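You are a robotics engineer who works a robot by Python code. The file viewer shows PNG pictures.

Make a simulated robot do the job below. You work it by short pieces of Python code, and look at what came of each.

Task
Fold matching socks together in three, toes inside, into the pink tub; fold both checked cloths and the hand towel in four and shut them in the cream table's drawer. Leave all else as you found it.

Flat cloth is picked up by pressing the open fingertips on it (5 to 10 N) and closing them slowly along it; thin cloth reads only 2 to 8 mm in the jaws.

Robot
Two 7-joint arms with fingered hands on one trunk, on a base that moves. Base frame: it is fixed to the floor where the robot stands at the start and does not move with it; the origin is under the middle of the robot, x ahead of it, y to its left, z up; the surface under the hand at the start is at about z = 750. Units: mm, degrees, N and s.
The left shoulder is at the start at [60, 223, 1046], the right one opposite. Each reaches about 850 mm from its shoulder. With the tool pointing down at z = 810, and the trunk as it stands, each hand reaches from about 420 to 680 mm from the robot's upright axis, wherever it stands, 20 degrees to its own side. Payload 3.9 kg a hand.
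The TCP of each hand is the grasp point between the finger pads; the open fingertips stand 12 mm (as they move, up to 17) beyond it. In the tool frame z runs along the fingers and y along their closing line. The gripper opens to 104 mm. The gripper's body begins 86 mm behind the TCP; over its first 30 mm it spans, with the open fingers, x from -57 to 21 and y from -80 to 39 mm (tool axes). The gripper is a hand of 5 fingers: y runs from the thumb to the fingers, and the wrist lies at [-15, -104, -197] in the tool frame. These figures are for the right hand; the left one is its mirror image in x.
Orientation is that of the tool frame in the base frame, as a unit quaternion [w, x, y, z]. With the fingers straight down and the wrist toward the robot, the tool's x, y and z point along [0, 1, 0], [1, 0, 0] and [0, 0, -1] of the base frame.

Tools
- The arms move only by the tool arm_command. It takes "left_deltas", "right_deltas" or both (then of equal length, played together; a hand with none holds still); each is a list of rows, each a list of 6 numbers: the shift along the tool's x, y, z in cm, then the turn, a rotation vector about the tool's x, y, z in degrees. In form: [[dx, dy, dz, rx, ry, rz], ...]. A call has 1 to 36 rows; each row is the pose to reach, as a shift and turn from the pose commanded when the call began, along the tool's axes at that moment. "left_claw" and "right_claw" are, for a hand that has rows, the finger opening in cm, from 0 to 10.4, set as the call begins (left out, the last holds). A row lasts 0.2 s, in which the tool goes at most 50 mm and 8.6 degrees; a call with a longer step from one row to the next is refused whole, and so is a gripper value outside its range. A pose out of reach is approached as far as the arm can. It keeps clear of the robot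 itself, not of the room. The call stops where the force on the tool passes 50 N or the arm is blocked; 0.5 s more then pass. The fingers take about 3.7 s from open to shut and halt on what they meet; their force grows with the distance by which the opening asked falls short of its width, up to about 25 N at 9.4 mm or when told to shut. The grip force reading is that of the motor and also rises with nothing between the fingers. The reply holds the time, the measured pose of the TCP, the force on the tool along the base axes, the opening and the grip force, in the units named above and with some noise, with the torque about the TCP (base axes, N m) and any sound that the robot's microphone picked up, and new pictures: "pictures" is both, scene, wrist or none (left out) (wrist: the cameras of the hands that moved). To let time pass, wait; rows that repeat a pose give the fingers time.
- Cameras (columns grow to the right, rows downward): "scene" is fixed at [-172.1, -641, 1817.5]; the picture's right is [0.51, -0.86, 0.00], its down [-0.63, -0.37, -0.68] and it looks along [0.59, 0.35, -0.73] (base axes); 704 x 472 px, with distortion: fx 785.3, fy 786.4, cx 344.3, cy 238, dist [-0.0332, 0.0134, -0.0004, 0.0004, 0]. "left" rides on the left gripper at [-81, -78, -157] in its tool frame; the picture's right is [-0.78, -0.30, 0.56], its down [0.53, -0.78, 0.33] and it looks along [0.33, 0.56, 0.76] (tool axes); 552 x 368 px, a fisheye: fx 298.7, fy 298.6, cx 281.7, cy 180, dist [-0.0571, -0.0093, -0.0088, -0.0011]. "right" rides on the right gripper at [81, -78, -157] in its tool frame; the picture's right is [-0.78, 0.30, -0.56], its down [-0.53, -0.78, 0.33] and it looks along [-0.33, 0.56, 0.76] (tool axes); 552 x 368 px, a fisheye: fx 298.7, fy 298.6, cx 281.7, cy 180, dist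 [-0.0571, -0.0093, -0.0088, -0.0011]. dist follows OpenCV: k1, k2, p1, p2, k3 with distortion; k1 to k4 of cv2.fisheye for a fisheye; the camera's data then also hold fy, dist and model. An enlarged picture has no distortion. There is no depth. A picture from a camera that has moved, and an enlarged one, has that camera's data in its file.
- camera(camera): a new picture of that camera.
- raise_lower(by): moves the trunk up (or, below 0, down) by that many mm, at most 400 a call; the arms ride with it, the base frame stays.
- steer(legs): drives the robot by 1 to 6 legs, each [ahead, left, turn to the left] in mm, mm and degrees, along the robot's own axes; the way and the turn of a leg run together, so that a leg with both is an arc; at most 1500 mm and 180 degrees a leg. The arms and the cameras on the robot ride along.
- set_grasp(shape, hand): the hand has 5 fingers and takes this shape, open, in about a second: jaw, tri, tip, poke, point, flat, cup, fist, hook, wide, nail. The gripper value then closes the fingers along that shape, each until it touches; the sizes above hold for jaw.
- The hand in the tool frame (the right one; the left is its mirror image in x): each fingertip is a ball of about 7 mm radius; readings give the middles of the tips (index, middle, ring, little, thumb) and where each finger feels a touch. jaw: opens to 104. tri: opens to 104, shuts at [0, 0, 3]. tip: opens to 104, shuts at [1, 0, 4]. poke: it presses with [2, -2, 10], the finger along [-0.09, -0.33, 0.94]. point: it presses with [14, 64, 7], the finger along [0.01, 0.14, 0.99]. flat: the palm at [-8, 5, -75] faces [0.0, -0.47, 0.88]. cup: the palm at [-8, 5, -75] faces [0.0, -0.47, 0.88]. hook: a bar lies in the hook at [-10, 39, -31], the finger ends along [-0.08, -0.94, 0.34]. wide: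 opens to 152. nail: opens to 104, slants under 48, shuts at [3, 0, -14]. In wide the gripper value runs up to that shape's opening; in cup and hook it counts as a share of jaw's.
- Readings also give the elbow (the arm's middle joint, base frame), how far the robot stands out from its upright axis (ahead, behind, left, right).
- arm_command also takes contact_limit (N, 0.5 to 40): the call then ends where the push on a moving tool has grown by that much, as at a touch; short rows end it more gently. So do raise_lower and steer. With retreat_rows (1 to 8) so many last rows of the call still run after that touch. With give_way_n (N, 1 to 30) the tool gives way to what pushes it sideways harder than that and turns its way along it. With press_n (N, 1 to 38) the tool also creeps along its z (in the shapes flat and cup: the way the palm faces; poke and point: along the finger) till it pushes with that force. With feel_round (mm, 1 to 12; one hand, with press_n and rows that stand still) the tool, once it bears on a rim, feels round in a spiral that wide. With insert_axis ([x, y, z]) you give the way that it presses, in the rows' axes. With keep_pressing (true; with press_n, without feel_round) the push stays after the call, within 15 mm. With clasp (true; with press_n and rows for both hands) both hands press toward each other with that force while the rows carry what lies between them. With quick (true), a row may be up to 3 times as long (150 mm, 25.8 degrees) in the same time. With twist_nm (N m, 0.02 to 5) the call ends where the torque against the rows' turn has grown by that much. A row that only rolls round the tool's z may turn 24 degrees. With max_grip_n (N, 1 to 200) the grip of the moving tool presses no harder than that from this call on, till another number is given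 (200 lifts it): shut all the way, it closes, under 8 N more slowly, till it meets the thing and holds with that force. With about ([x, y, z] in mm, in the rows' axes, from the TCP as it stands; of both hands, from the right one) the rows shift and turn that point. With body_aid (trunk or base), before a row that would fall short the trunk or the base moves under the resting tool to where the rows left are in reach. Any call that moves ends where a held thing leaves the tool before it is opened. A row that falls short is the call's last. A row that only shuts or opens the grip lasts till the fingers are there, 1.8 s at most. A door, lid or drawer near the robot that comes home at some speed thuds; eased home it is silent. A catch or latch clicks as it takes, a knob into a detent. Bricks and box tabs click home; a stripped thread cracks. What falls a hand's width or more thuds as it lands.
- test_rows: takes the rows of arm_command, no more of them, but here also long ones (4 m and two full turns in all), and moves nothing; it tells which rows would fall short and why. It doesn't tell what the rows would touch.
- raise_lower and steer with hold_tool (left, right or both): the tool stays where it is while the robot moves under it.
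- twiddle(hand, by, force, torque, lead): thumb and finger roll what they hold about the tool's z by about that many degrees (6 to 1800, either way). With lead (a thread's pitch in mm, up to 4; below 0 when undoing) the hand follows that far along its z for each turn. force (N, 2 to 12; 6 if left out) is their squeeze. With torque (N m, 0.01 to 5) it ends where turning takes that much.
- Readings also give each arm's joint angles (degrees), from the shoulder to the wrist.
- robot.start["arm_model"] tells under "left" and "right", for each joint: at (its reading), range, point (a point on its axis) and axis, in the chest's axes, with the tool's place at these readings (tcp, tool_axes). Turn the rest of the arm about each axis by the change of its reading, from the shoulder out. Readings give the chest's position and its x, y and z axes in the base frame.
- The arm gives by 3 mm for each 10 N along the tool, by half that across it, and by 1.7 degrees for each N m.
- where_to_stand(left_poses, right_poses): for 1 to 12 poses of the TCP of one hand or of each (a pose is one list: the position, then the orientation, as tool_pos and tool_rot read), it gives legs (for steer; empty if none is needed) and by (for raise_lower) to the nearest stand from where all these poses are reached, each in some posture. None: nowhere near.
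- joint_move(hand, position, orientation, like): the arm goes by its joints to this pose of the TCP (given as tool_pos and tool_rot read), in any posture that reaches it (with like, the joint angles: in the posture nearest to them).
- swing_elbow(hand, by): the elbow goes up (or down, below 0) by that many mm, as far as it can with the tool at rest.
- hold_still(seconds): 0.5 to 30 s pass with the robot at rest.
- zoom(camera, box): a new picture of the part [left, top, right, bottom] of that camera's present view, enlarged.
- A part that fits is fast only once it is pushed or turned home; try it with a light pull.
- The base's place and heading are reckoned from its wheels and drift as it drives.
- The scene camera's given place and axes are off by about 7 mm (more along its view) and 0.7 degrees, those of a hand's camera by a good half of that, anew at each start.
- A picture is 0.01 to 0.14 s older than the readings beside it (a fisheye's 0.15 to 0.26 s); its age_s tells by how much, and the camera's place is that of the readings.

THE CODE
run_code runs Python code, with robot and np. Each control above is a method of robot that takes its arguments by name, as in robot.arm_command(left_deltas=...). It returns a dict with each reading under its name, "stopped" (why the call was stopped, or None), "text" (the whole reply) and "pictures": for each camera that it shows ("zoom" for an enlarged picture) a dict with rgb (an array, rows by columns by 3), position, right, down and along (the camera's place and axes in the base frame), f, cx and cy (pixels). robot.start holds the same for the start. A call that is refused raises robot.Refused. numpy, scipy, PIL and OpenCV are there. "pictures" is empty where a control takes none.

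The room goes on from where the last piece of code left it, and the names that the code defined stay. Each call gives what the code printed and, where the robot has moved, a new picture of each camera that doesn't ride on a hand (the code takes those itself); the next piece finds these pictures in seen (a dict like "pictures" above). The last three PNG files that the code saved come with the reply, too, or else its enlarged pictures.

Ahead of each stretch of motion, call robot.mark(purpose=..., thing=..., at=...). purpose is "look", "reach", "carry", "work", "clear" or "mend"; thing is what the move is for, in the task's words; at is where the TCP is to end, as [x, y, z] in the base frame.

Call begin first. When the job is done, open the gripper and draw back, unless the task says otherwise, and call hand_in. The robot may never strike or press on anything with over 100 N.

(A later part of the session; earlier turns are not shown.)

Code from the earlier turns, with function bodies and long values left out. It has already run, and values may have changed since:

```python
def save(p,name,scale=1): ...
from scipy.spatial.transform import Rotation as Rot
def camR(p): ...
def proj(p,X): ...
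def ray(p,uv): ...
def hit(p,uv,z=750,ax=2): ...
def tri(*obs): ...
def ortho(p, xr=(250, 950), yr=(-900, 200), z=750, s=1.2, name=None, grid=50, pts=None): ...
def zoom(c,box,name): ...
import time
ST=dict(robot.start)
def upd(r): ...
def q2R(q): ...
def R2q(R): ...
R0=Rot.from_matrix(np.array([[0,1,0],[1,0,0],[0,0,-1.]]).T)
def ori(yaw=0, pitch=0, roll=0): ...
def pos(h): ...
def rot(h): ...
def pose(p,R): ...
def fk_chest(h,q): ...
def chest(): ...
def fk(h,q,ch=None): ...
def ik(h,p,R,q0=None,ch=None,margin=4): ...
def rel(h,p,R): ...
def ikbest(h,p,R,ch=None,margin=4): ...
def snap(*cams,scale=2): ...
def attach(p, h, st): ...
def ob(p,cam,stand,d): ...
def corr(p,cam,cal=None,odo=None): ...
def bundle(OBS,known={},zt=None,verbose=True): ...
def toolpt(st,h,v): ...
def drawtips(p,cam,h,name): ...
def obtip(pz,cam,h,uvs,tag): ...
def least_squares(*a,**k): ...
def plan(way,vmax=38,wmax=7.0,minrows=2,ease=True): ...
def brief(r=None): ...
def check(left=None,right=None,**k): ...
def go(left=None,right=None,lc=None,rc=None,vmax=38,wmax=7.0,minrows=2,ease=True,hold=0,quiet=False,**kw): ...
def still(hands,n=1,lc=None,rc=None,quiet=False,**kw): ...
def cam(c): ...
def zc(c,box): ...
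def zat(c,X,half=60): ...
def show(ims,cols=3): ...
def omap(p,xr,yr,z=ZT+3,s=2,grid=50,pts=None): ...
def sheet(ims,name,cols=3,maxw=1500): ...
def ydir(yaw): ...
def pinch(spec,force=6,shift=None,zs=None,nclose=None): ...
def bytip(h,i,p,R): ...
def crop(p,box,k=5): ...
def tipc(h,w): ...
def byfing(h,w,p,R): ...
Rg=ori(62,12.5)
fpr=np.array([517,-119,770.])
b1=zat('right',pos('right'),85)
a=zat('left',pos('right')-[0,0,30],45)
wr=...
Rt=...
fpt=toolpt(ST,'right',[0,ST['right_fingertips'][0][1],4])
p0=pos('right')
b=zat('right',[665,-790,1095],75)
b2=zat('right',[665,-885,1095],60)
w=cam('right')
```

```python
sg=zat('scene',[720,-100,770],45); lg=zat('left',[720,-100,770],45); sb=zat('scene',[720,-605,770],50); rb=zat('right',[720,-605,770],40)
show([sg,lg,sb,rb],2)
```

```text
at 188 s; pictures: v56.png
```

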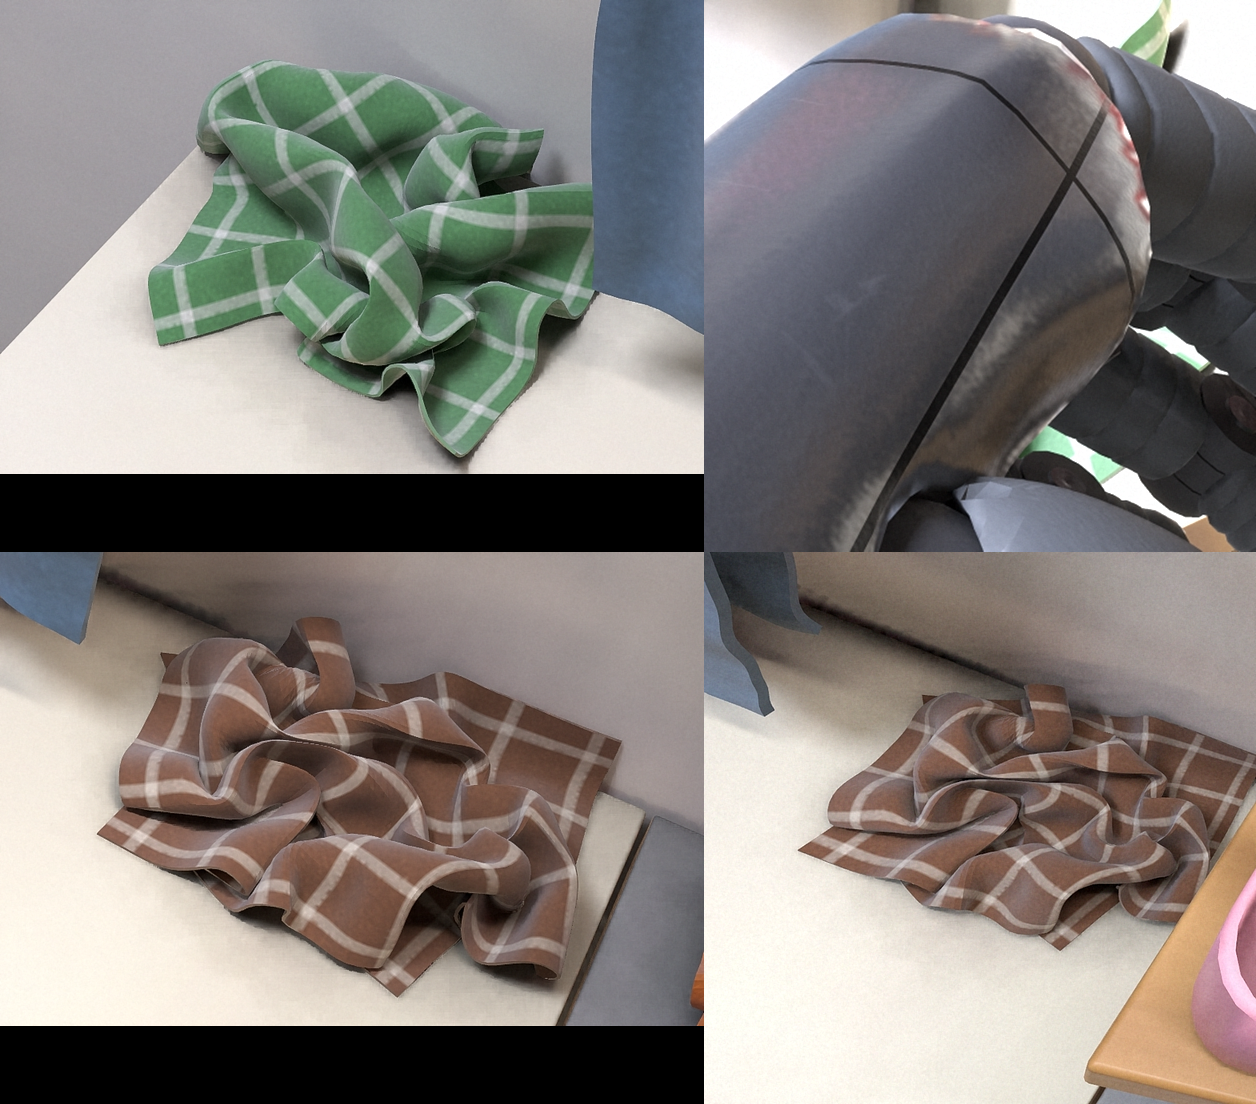

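```python
print('green FL',hit(sg,[(160,346),(275,312),(148,268)],754).round(),'FR',hit(sg,[(460,458),(535,375),(415,375)],754).round())
print('brown FL',tri((sb,(97,282)),(rb,(94,300))),'FR',tri((sb,(400,445)),(rb,(356,398))),'BL',tri((sb,(161,102)),(rb,(218,143))))
robot.mark(purpose="reach",thing="green checked cloth",at=[670,-60,800])
r=upd(robot.steer(legs=[[0,130,0]])); brief(r); print(ST['robot x, y, heading'])
wl=[([540,150,890],ori(-65)),([600,40,860],ori(-45)),([640,-20,830],ori(-35))]
wr=[([470,-600,1180],ori(10,10)),([490,-440,980],ori(30,4)),([560,-290,860],ori(42))]
if check(wl,wr,vmax=42):
    go(wl,wr,lc=3.0,rc=3.0,vmax=42)
    a=zat('left',[700,-90,765],95); b=zat('right',[700,-110,765],75); 
    show([a,b,omap(a,(620,800),(-220,0),z=755,s=3,grid=10),omap(b,(620,800),(-220,0),z=755,s=3,grid=10)],2)
```

```text
green FL [[652. -60. 754.]
 [687. -87. 754.]
 [683. -35. 754.]] FR [[ 660. -179.  754.]
 [ 707. -182.  754.]
 [ 686. -146.  754.]]
brown FL (array([ 669.3, -531.3,  752.3]), [0.6, 0.6]) FR (array([ 655.1, -645.7,  754.3]), [0.1, 0.1]) BL (array([ 761.4, -522.2,  750.5]), [0.3, 0.3])
left [501.6 238.5 889.6] yaw/pitch/roll [-82.3   0.1  -0.2] F [0.2, 0.3, 0.2] w 38.1 g 0.1 elb [207.0, 321.0, 1017.0]
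right [ 611.  -685.6 1200.7] yaw/pitch/roll [-7.9 11.6 -0.1] F [-0.2, 0.2, 0.1] w 45.8 g 0.1 elb [287.0, -652.9, 1131.0]
[11.5, -200.8, -0.2]
18 rows: every row is in reach
left [639.8 -19.9 829.8] yaw/pitch/roll [-35.2  -0.3  -0.1] F [-0.2, -0.1, 0.0] w 29.1 g 0.1 elb [319.0, 230.0, 986.0]
right [ 559.8 -291.   859.6] yaw/pitch/roll [41.8  0.2  0.2] F [-0.1, 0.2, 0.3] w 31.4 g 0.1 elb [325.0, -604.0, 952.0]
  > left joints allow a turn about the tool's z of: [80.0, -160.0]
  > right joints allow a turn about the tool's z of: [170.0, -160.0]
at 194 s; pictures: scene, v57.png
```

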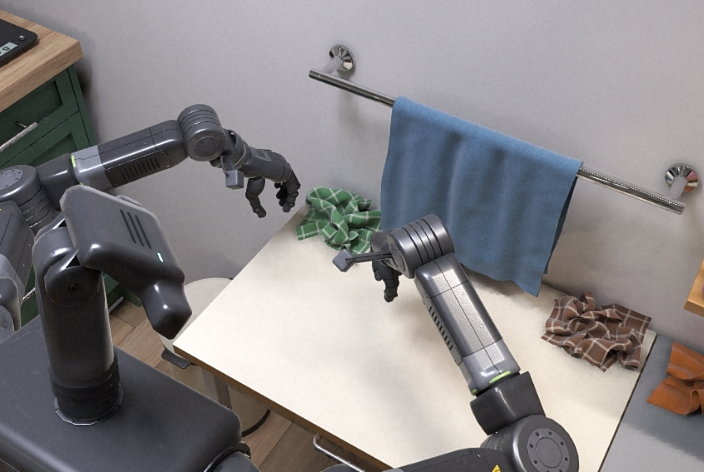

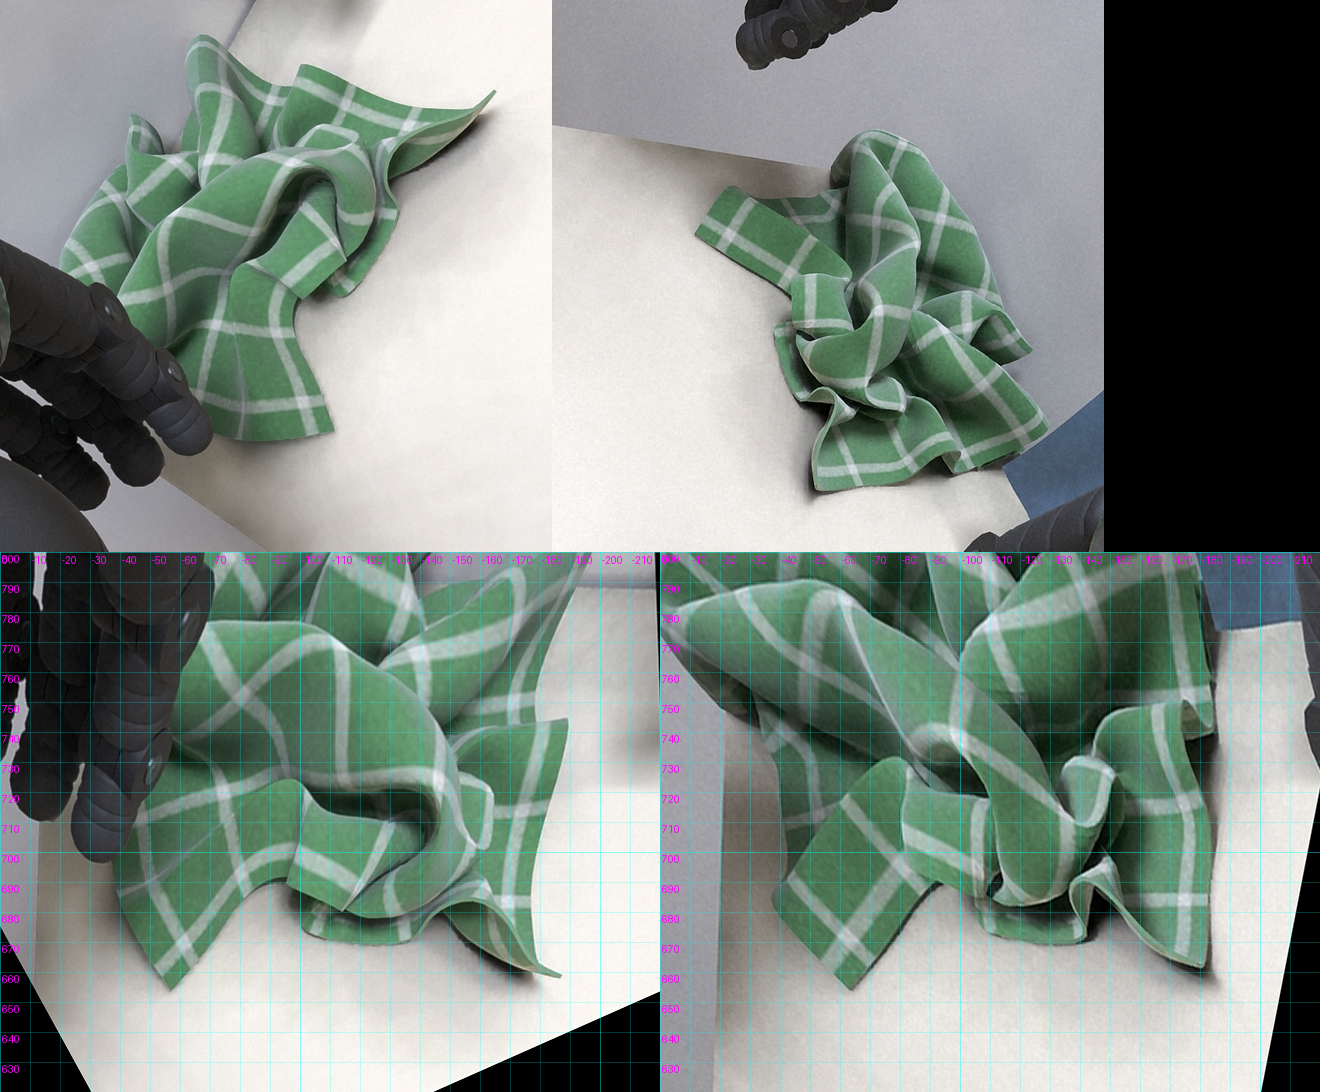

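```python
g=np.array([684.,-59])
wl=[([672,-48,805],ori(-10)),([*g,769],ori(-3))]
if check(wl,vmax=20):
    robot.mark(purpose="reach",thing="green checked cloth, corner",at=[*g,763])
    go(wl,None,lc=2.7,vmax=20,quiet=True)
    a0=zat('left',pos('left'),70)
    pinch({'left':8},force=6)
    show([a0,zat('left',pos('left'),70),zat('right',pos('left'),40)])
```

```text
8 rows: every row is in reach
pressed [('left', np.float64(762.3), [-1.0, -0.2, 7.4])]
left [692.9 -59.9 763. ] yaw/pitch/roll [-2.6  0.4  0.3] F [-1.0, -0.2, 5.0] w 0.0 g 25.3 elb [357.0, 158.0, 958.0]
right [ 559.8 -290.8  859.8] yaw/pitch/roll [41.8  0.2  0.2] F [-0.3, 0.1, 0.4] w 31.4 g 0.1 elb [325.0, -604.0, 952.0]
  > left joints allow a turn about the tool's z of: [80.0, -80.0]
[[[-8.3, 2.5, 4.4], [11.1, 2.9, 4.6], [28.2, -1.8, -0.2], [43.0, 1.6, -12.3], [0.1, -9.4, 4.4]]]
at 200 s; pictures: scene, v58.png
```

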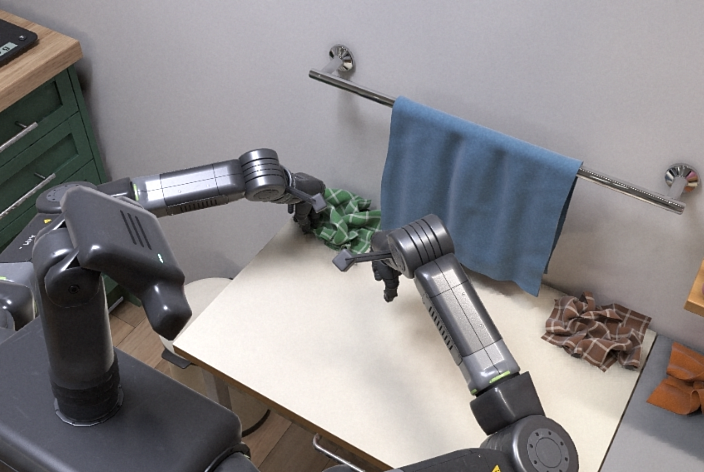

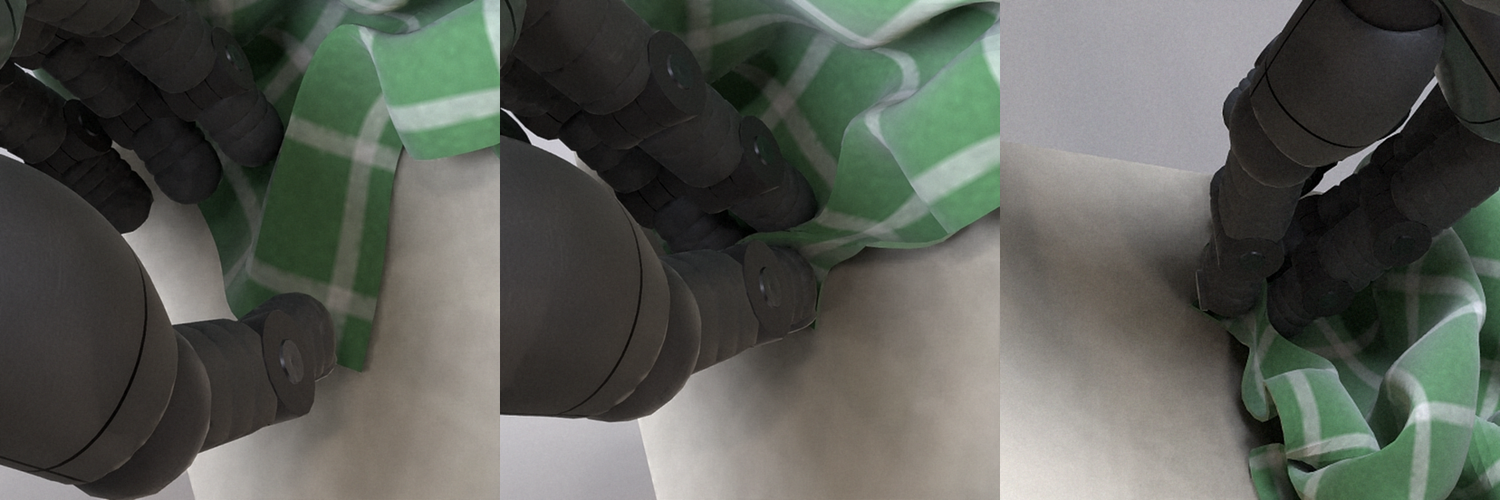

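```python
wl=[([675,-57,790],ori(-5)),([560,-45,800],ori(-15)),([430,-30,800],ori(-28))]
if check(wl,vmax=28):
    robot.mark(purpose="work",thing="green checked cloth, spread",at=[430,-30,800])
    go(wl,None,vmax=28)
    a=cam('left'); b=cam('right'); s=cam('scene')
    show([zat('scene',[600,-100,760],75),zat('right',[600,-110,760],110),omap(s,(400,800),(-260,20),z=755,s=2,grid=50),omap(b,(400,800),(-260,20),z=755,s=2,grid=50)],2)
```

```text
12 rows: every row is in reach
left [429.9 -28.2 796.8] yaw/pitch/roll [-28.2   0.1  -0.5] F [-0.1, 0.0, -0.2] w 0.0 g 25.1 elb [217.0, 311.0, 983.0]
right [ 560.1 -290.3  859.8] yaw/pitch/roll [41.8  0.1  0. ] F [-0.2, 0.1, 0.2] w 31.4 g 0.0 elb [326.0, -603.0, 952.0]
  > left joints allow a turn about the tool's z of: [220.0, -110.0]
at 203 s; pictures: scene, v59.png
```

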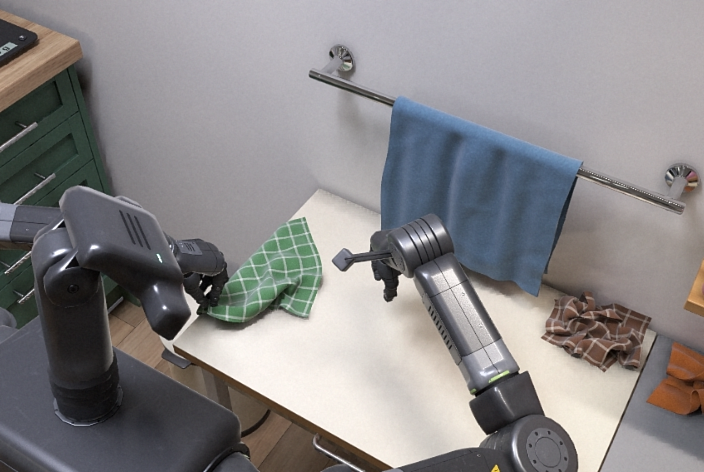

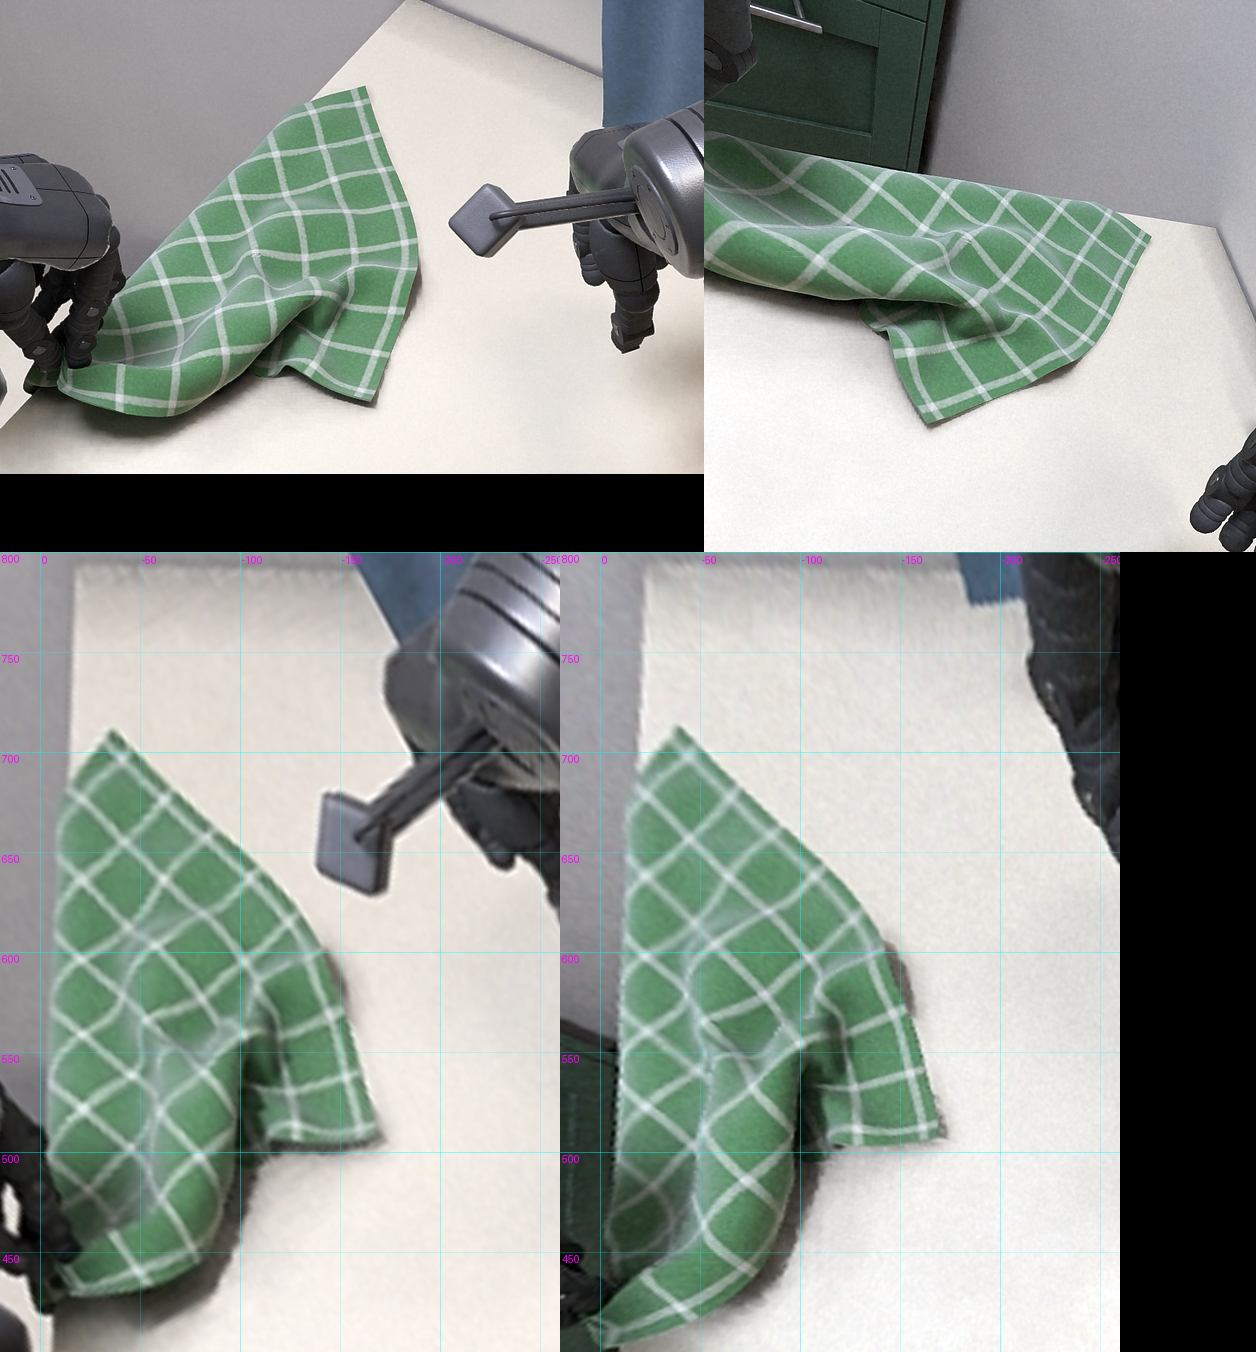

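```python
g=np.array([524.,-147])
wr=[([530,-190,810],ori(50)),([*g,769],ori(52))]
if check(None,wr,vmax=25):
    robot.mark(purpose="reach",thing="green checked cloth, second corner",at=[*g,763])
    go(None,wr,rc=2.7,vmax=25,quiet=True)
    b0=zat('right',pos('right'),70)
    tr=[toolpt(ST,'right',t) for t in ST['right_fingertips']]
    show([b0,omap(b0,(480,580),(-200,-100),z=753,s=5,grid=10,pts=tr)])
```

```text
10 rows: every row is in reach
at 206 s; pictures: scene, v60.png
```

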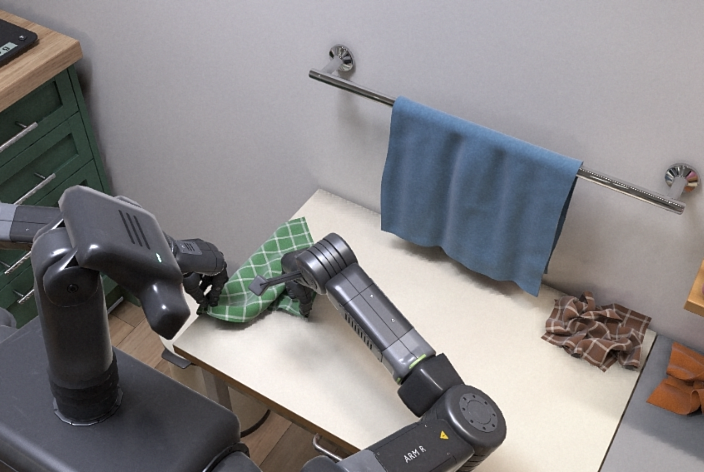

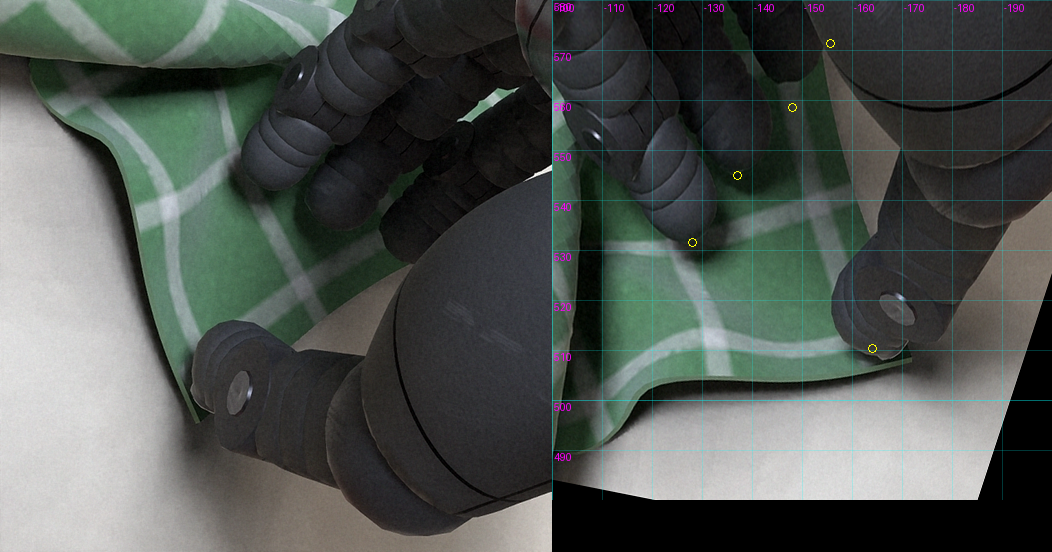

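```python
pinch({'right':8},force=6)
wl=[([435,-45,830],ori(-30)),([430,-70,930],ori(-36)),([410,-80,1020],ori(-40))]
wr=[([510,-165,810],ori(50)),([455,-235,930],ori(44)),([410,-260,1020],ori(40))]
if check(wl,wr,vmax=25):
    robot.mark(purpose="work",thing="green checked cloth, spread",at=[410,-260,1020])
    go(wl,wr,vmax=25)
    a=cam('left'); b=cam('right')
    show([a,b,zat('scene',[420,-170,900],110)],2)
```

```text
pressed [('right', np.float64(762.8), [-0.4, 0.3, 5.8])]
left [430.  -27.7 796.9] yaw/pitch/roll [-28.2   0.1  -0.5] F [0.1, 0.1, 0.1] w 0.0 g 25.0 elb [218.0, 311.0, 982.0]
right [ 528.3 -140.1  764. ] yaw/pitch/roll [51.9 -0.   0. ] F [-0.7, 0.0, 6.1] w 0.0 g 24.9 elb [352.0, -503.0, 902.0]
  > right joints allow a turn about the tool's z of: [150.0, -110.0]
[[[4.8, 1.1, 2.7], [-11.5, 3.4, 5.0], [-28.4, -0.3, 0.1], [-43.2, 1.7, -11.6], [0.4, -6.7, 3.8]]]
15 rows: every row is in reach
left [ 409.6  -81.1 1019.3] yaw/pitch/roll [-39.9  -0.1   0. ] F [0.2, 0.2, 0.1] w 0.0 g 25.3 elb [297.0, 260.0, 1075.0]
right [ 410.2 -261.4 1016.8] yaw/pitch/roll [40.3  0.  -0.1] F [-0.2, 0.0, 0.2] w 0.0 g 2.8 elb [349.0, -593.0, 1048.0]
  > left joints allow a turn about the tool's z of: [190.0, -170.0]
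  > right joints allow a turn about the tool's z of: [170.0, -200.0]
at 214 s; pictures: scene, v61.png
```

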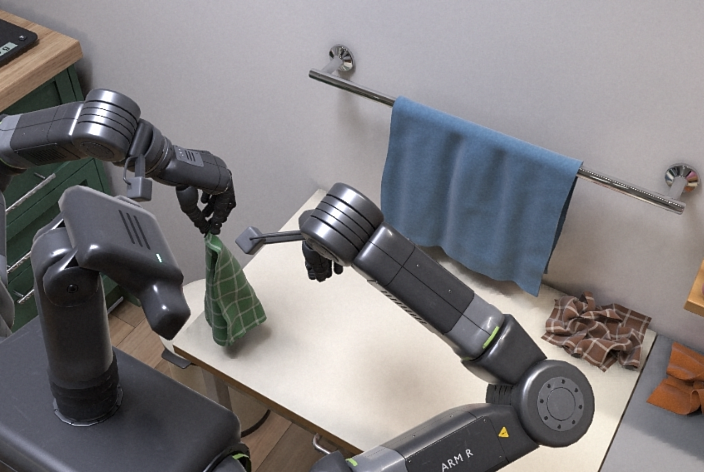

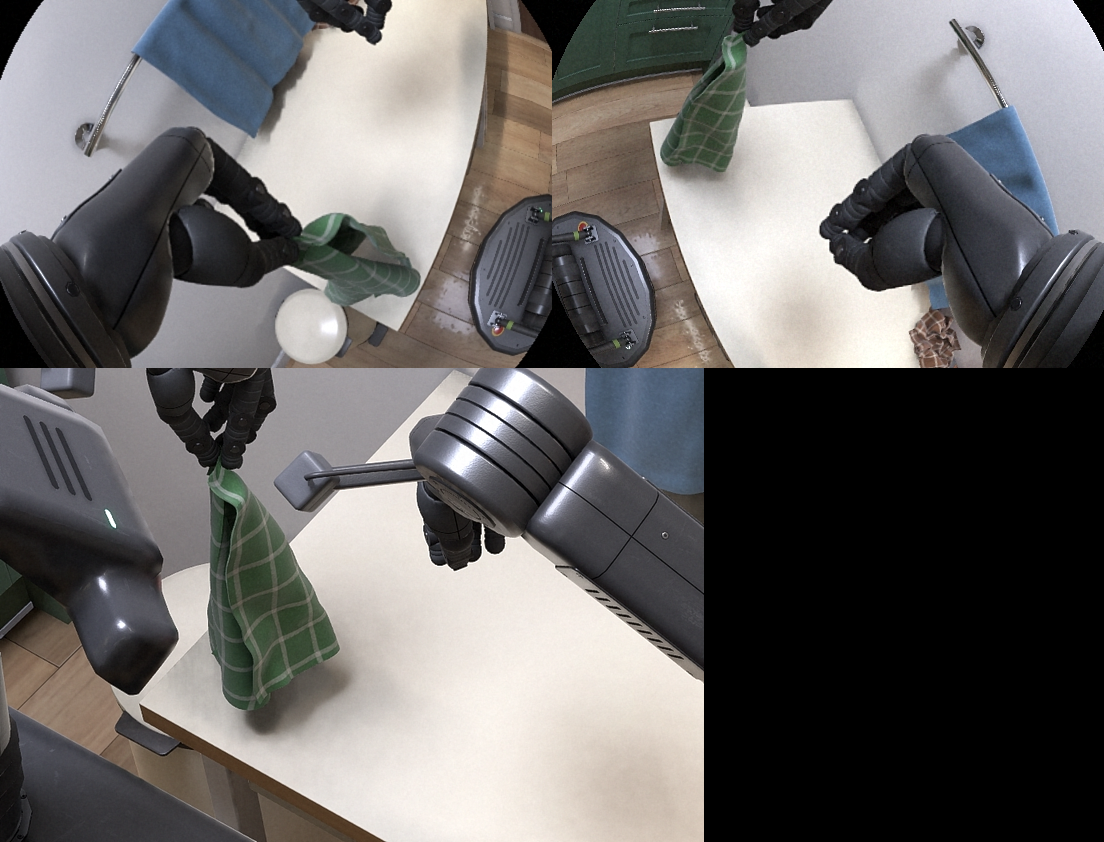

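```python
s=zat('scene',[410,-85,880],70); b=zat('right',[410,-85,880],75); a=zat('left',[410,-85,850],70)
show([s,b,a],2)
```

```text
at 217 s; pictures: v62.png
```

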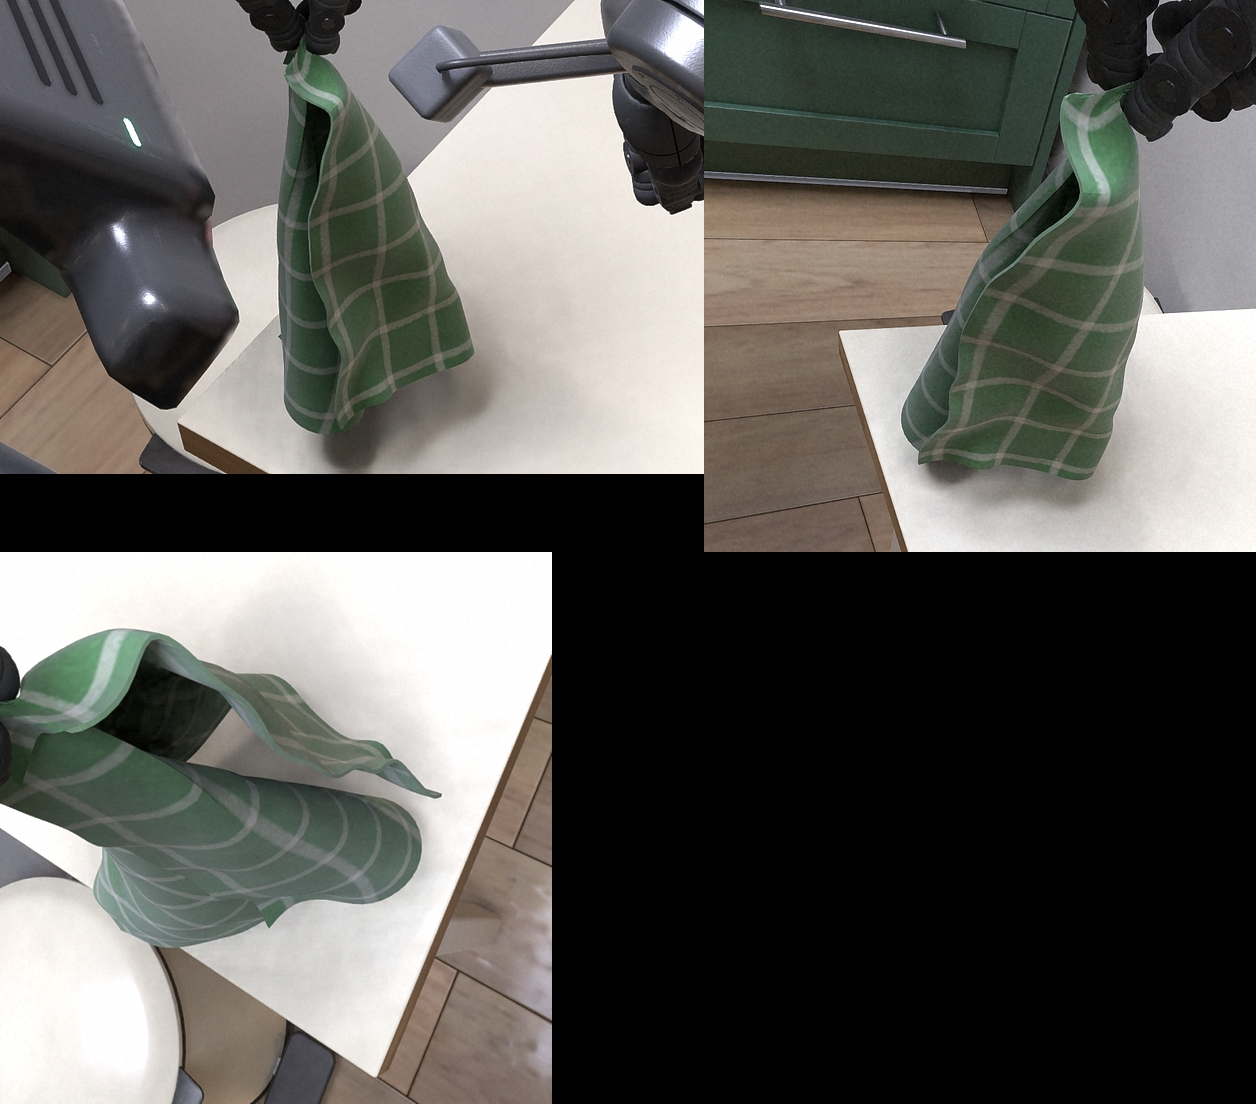

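```python
c1=tri((s,(334,432)),(b,(215,462)),(a,(441,245))); print('FR',c1)
print('panel far bottom',tri((s,(473,355)),(b,(384,478))))
print('panel mid',tri((s,(390,398)),(b,(293,467)),(a,(385,196))))
print('other corner',tri((s,(278,339)),(a,(270,376))))
print('fold bottom',tri((s,(300,425)),(b,(203,435)),(a,(420,300))))
print(ST['left_fingertips'],ST['right_fingertips'])
show([omap(a,(320,500),(-170,10),z=c1[0][2],s=4,grid=10)])
```

```text
FR (array([ 353. , -109.3,  813.3]), [2.7, 2.2, 0.6])
panel far bottom (array([ 429.7, -131.9,  799.7]), [1.1, 1.1])
panel mid (array([ 380. , -119.5,  813.8]), [0.8, 5.5, 5.4])
other corner (array([393.6, -38.9, 791.7]), [0.2, 0.2])
fold bottom (array([354.2, -88.8, 801.9]), [4.3, 3.4, 0.9])
[[-7.1, 4.0, 4.0], [8.2, 2.2, 4.2], [28.2, -1.8, -0.2], [43.0, 1.6, -12.3], [0.7, -8.8, 4.6]] [[7.0, 3.7, 4.5], [-11.8, 4.0, 5.1], [-28.0, 3.8, -0.5], [-43.3, 5.8, -11.6], [-1.7, -2.8, -0.2]]
at 217 s; pictures: v63.png
```

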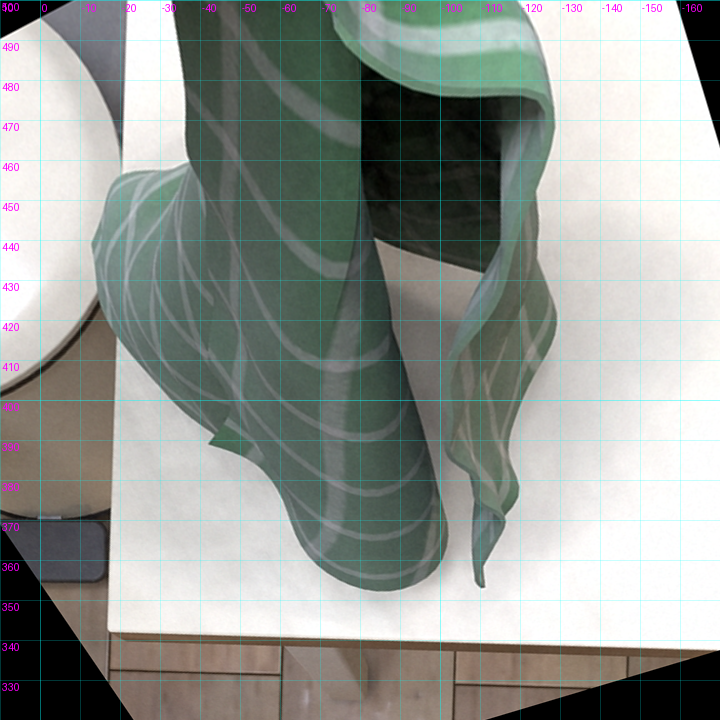

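```python
def side(psi,dl):
    p,d=np.radians(psi),np.radians(dl); z=np.array([np.cos(p)*np.cos(d),np.sin(p)*np.cos(d),-np.sin(d)]); y=np.array([np.sin(p),-np.cos(p),0])
    return Rot.from_matrix(np.array([np.cross(y,z),y,z]).T)
print((side(70,20)*R0.inv()).as_euler('ZYX',degrees=True))
for dl in (15,30,45):
    for z in (990,880):
        q,e=ikbest('right',[515,-175,z],side(70,dl)); print(dl,z,q.round(),round(e,1))
wl=[([460,-100,1070],ori(-5)),([510,-120,1090],ori(28))]
wr=[([440,-290,1010],side(80,60)),([475,-285,990],side(70,25))]
check(wl,wr,vmax=25)
print(robot.test_rows(left_deltas=[rel('left',*wl[0])]+[rel('left',*wl[1])]*4,right_deltas=[rel('right',*wr[0]),rel('right',*wr[1]),rel('right',[505,-150,1000],side(70,25)),rel('right',[520,-165,900],side(70,25)),rel('right',[520,-260,950],side(80,55))])['text'].split('\n')[0])
```

```text
[-20.   0.  70.]
15 990 [ 41.   9. -28. 131.  15. -74.  95.] 0.0
15 880 [ 20.   4. -24. 125.  13. -54.  79.] 0.0
30 990 [ 57.  15. -37. 129.  22. -89. 101.] 0.1
30 880 [ 35.  14. -35. 127.  11. -73.  91.] 0.0
45 990 [  70.   15.  -43.  123.   30. -102.  100.] 0.0
45 880 [ 53.  18. -47. 124.  17. -89.  98.] 0.0
16 rows: every row is in reach
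every row is in reach
at 217 s; pictures: scene
```

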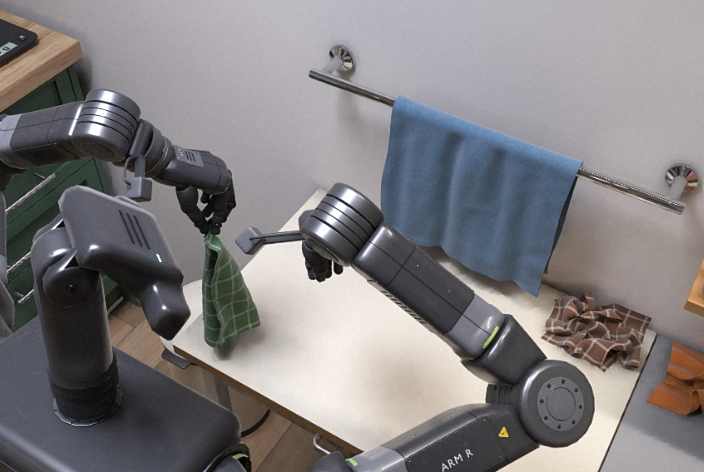

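```python
wr=[([440,-290,1000],side(80,60)),([478,-275,955],side(70,25))]
robot.mark(purpose="mend",thing="green checked cloth, second corner",at=[478,-275,955])
go(wl,wr,rc=3.0,vmax=25,hold=3)
s=zat('scene',[510,-140,960],70); b=zat('right',[510,-150,950],110); a=zat('left',[510,-140,920],70)
show([s,b,a],2)
```

```text
left [ 510.  -120.8 1090.1] yaw/pitch/roll [27.7  0.1  0.1] F [-0.1, 0.1, 0.1] w 0.0 g 24.7 elb [312.0, 128.0, 1243.0]
right [ 478.6 -274.2  953.9] yaw/pitch/roll [-19.9  -0.2  64.8] F [-0.7, 0.0, -0.1] w 28.8 g 0.0 elb [224.0, -669.0, 895.0]
  > left_mean force: [-0.01, 0.13, -0.03]
  > right_mean force: [-0.58, -0.01, 0.02]
  > left joints allow a turn about the tool's z of: [170.0, -80.0]
  > right joints allow a turn about the tool's z of: [80.0, -360.0]
at 222 s; pictures: scene, v64.png
```

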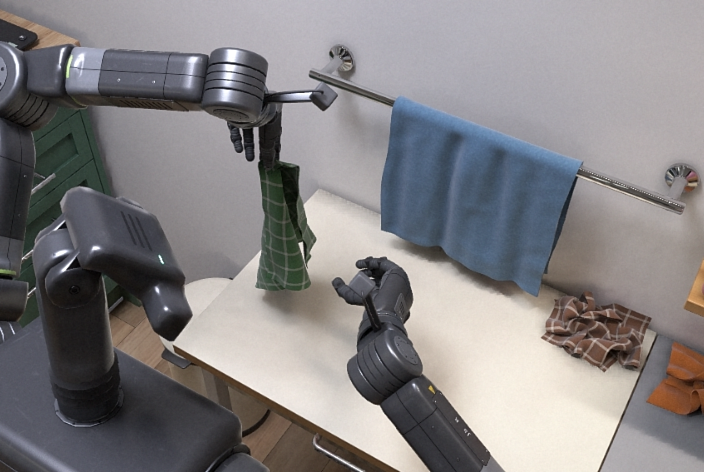

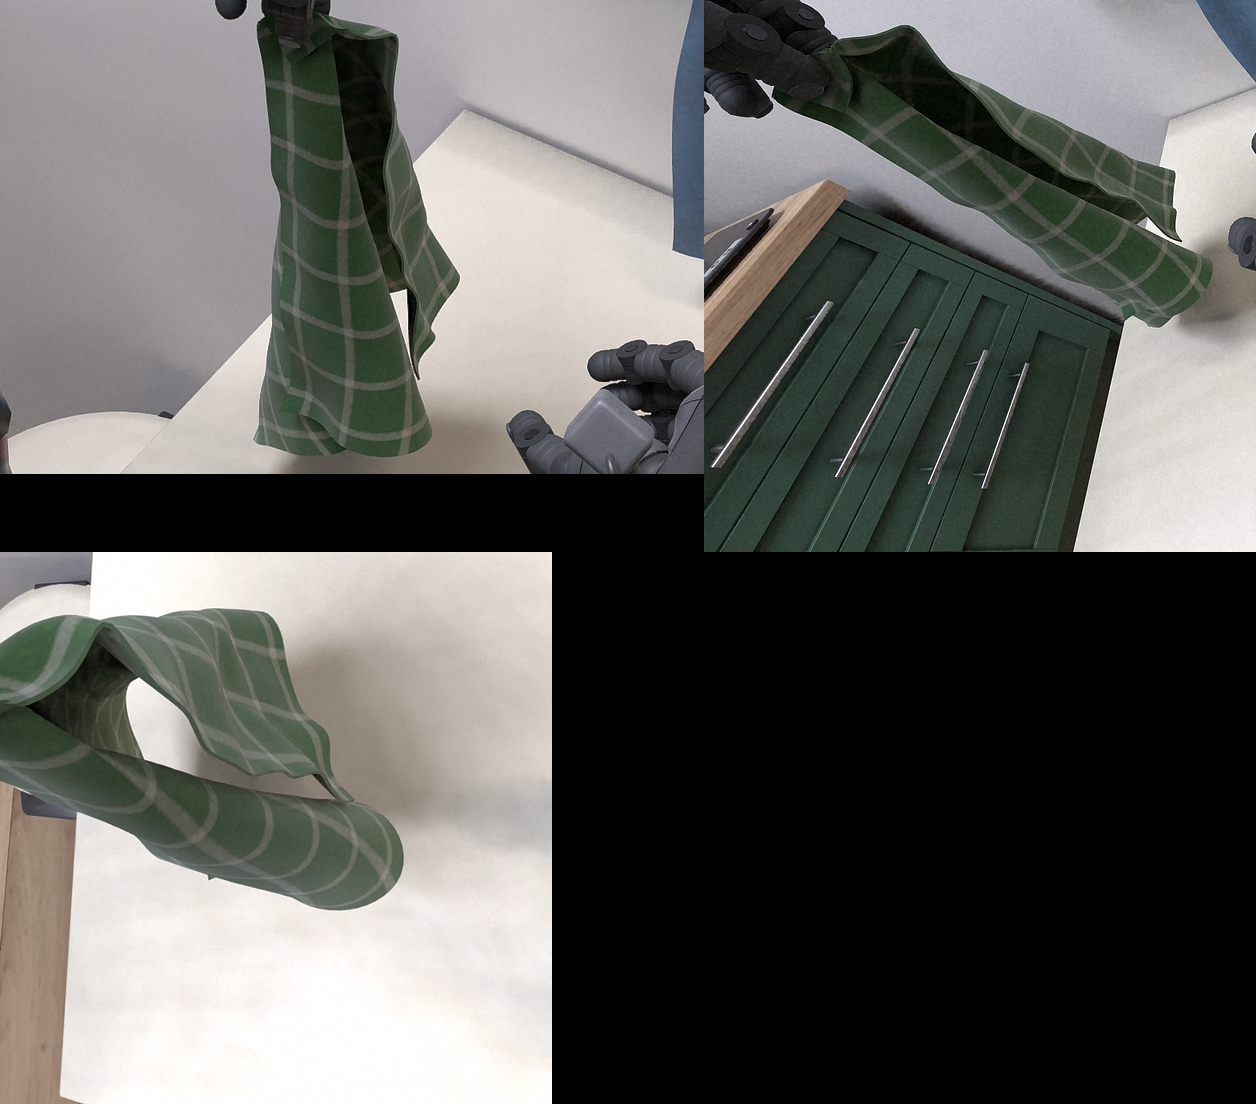

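```python
time.sleep(2)
s=zat('scene',[515,-150,950],55); b=zat('right',[515,-150,950],85); a=zat('left',[515,-150,920],62)
show([s,b,a],2)
```

```text
at 222 s; pictures: v65.png
```

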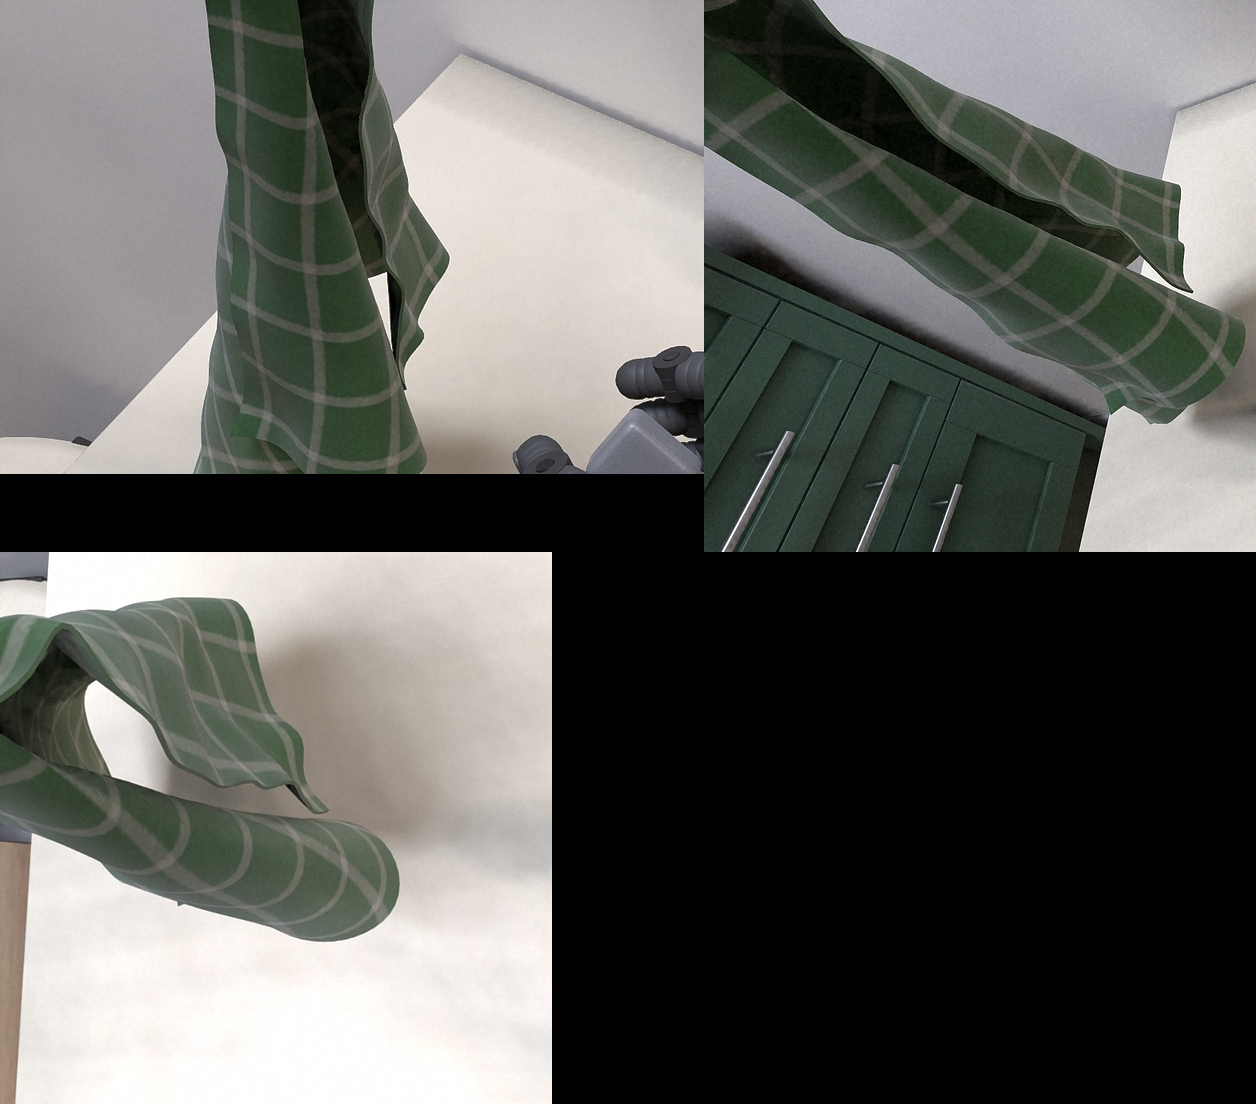

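```python
def curve(pa,ptsa,pb,polyb):
    poly=np.array(polyb,float); t=np.r_[0,np.cumsum(np.linalg.norm(np.diff(poly,axis=0),axis=1))]; tt=np.arange(0,t[-1],1.)
    Q=np.c_[np.interp(tt,t,poly[:,0]),np.interp(tt,t,poly[:,1])]; vb=ray(pb,Q); out=[]
    for uv in ptsa:
        va=ray(pa,uv)[0]; n=np.cross(va,vb); d=np.abs(n@(pb['position']-pa['position']))/np.linalg.norm(n,axis=1); i=d.argmin()
        out.append(np.r_[tri((pa,uv),(pb,Q[i]))[0],d[i].round(1)])
    return np.array(out)
eb=[(110,0),(145,38),(180,70),(205,105),(245,143),(303,190),(362,208),(385,222),(428,232),(445,260),(470,283),(489,292)]
ea=[(60,72),(62,95),(105,135),(150,170),(175,210),(215,228),(235,229),(255,236),(287,232),(305,255),(328,260)]
print('corner',tri((s,(403,390)),(b,(489,292)),(a,(328,260))))
print('edge b-a\n',curve(b,eb[1:-1],a,ea))
print('fold side\n',curve(b,[(80,92),(190,150),(290,200),(380,245),(470,290)],a,[(0,180),(100,222),(160,240),(270,263),(330,268)]))
print('panel',tri((s,(450,258)),(b,(474,186)),(a,(242,52))),tri((s,(422,338)),(b,(478,248)),(a,(299,180))))
show([omap(a,(450,600),(-210,-60),z=900,s=4,grid=10)])
```

```text
corner (array([ 509.9, -173.7,  885.6]), [1.8, 0.4, 1.5])
edge b-a
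 [[ 5.3290e+02 -1.4650e+02  1.0483e+03  0.0000e+00]
 [ 5.0290e+02 -1.8090e+02  1.0459e+03  1.0000e-01]
 [ 5.1190e+02 -1.6330e+02  1.0279e+03  0.0000e+00]
 [ 5.0960e+02 -1.6220e+02  1.0101e+03  0.0000e+00]
 [ 5.1790e+02 -1.4820e+02  9.7420e+02  0.0000e+00]
 [ 5.1000e+02 -1.6970e+02  9.6220e+02  0.0000e+00]
 [ 5.1160e+02 -1.6890e+02  9.4900e+02  0.0000e+00]
 [ 5.0680e+02 -1.8350e+02  9.4030e+02  1.6000e+00]
 [ 5.0870e+02 -1.7520e+02  9.1850e+02  0.0000e+00]
 [ 5.1210e+02 -1.6840e+02  8.9270e+02  0.0000e+00]]
fold side
 [[ 5.0930e+02 -1.3760e+02  1.0513e+03  0.0000e+00]
 [ 5.0470e+02 -1.4990e+02  1.0193e+03  0.0000e+00]
 [ 5.0410e+02 -1.5790e+02  9.8390e+02  1.0000e-01]
 [ 5.0460e+02 -1.6500e+02  9.4510e+02  1.0000e-01]
 [ 5.0740e+02 -1.7060e+02  8.9450e+02  0.0000e+00]]
panel (array([ 585. , -146.6,  874.9]), [1.0, 1.1, 2.1]) (array([ 534.9, -165.8,  886.6]), [1.2, 1.2, 2.4])
at 222 s; pictures: v66.png
```

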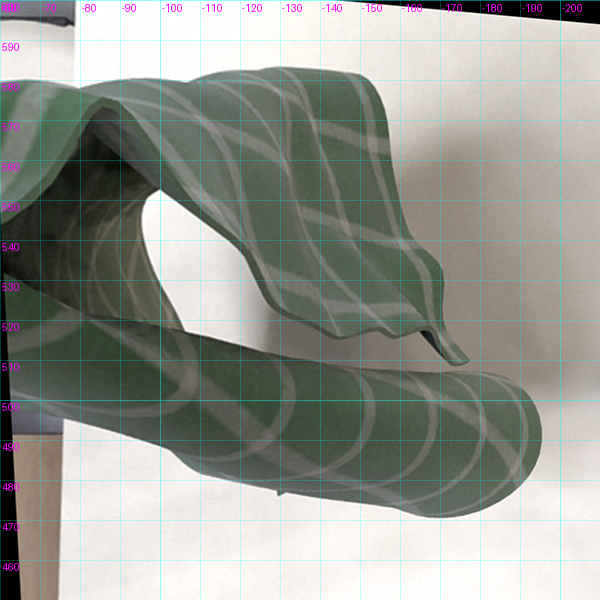

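```python
np.set_printoptions(suppress=True)
es=[(371,0),(373,50),(366,90),(360,135),(368,170),(366,205),(380,232),(384,255),(400,285),(402,320),(397,352),(403,390)]
print('edge b-s\n',curve(b,eb[1:],s,es))
print('edge s-a\n',curve(s,es[1:],a,ea))
print('fold side s-a\n',curve(s,[(304,60),(320,135),(345,210),(375,295),(398,370)],a,[(0,180),(100,222),(160,240),(270,263),(330,268),(380,290)]))
for psi in (45,55):
    print(psi,robot.test_rows(right_deltas=[rel('right',[490,-210,985],side(psi,20)),rel('right',[535,-160,985],side(psi,20)),rel('right',[540,-185,905],side(psi,20))])['text'].split('\n')[0])
```

```text
edge b-s
 [[ 523.4 -158.  1051.5    0. ]
 [ 520.9 -158.7 1038.2    0.1]
 [ 514.9 -159.4 1026.3    0. ]
 [ 513.4 -157.2 1007.5    0. ]
 [ 507.1 -162.5  983.6    0. ]
 [ 517.1 -160.8  955.1    0.1]
 [ 514.7 -165.   945.7    0.1]
 [ 526.9 -161.2  917.4    0. ]
 [ 513.7 -169.1  912.     0.1]
 [ 511.  -169.9  894.4    0.1]
 [ 514.7 -168.2  878.3    0.6]]
edge s-a
 [[ 516.6 -162.6 1047.6    0. ]
 [ 519.  -157.  1024.2    0. ]
 [ 518.  -153.9 1001.9    0. ]
 [ 509.5 -162.4  996.2    0. ]
 [ 510.6 -159.8  976.6    0. ]
 [ 510.7 -165.   965.5    0. ]
 [ 510.6 -166.2  954.3    0. ]
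 [ 513.3 -170.6  938.6    0. ]
 [ 513.  -170.8  920.3    0. ]
 [ 518.  -164.3  894.3    0. ]
 [ 511.2 -170.8  883.3    0.1]]
fold side s-a
 [[ 508.3 -139.5 1038.8    0. ]
 [ 505.9 -145.6 1008.1    0. ]
 [ 504.9 -154.6  976.4    0.1]
 [ 504.9 -165.2  938.2    0. ]
 [ 507.1 -171.7  899.1    0.1]]
45 every row is in reach
55 every row is in reach
at 222 s; pictures: scene
```

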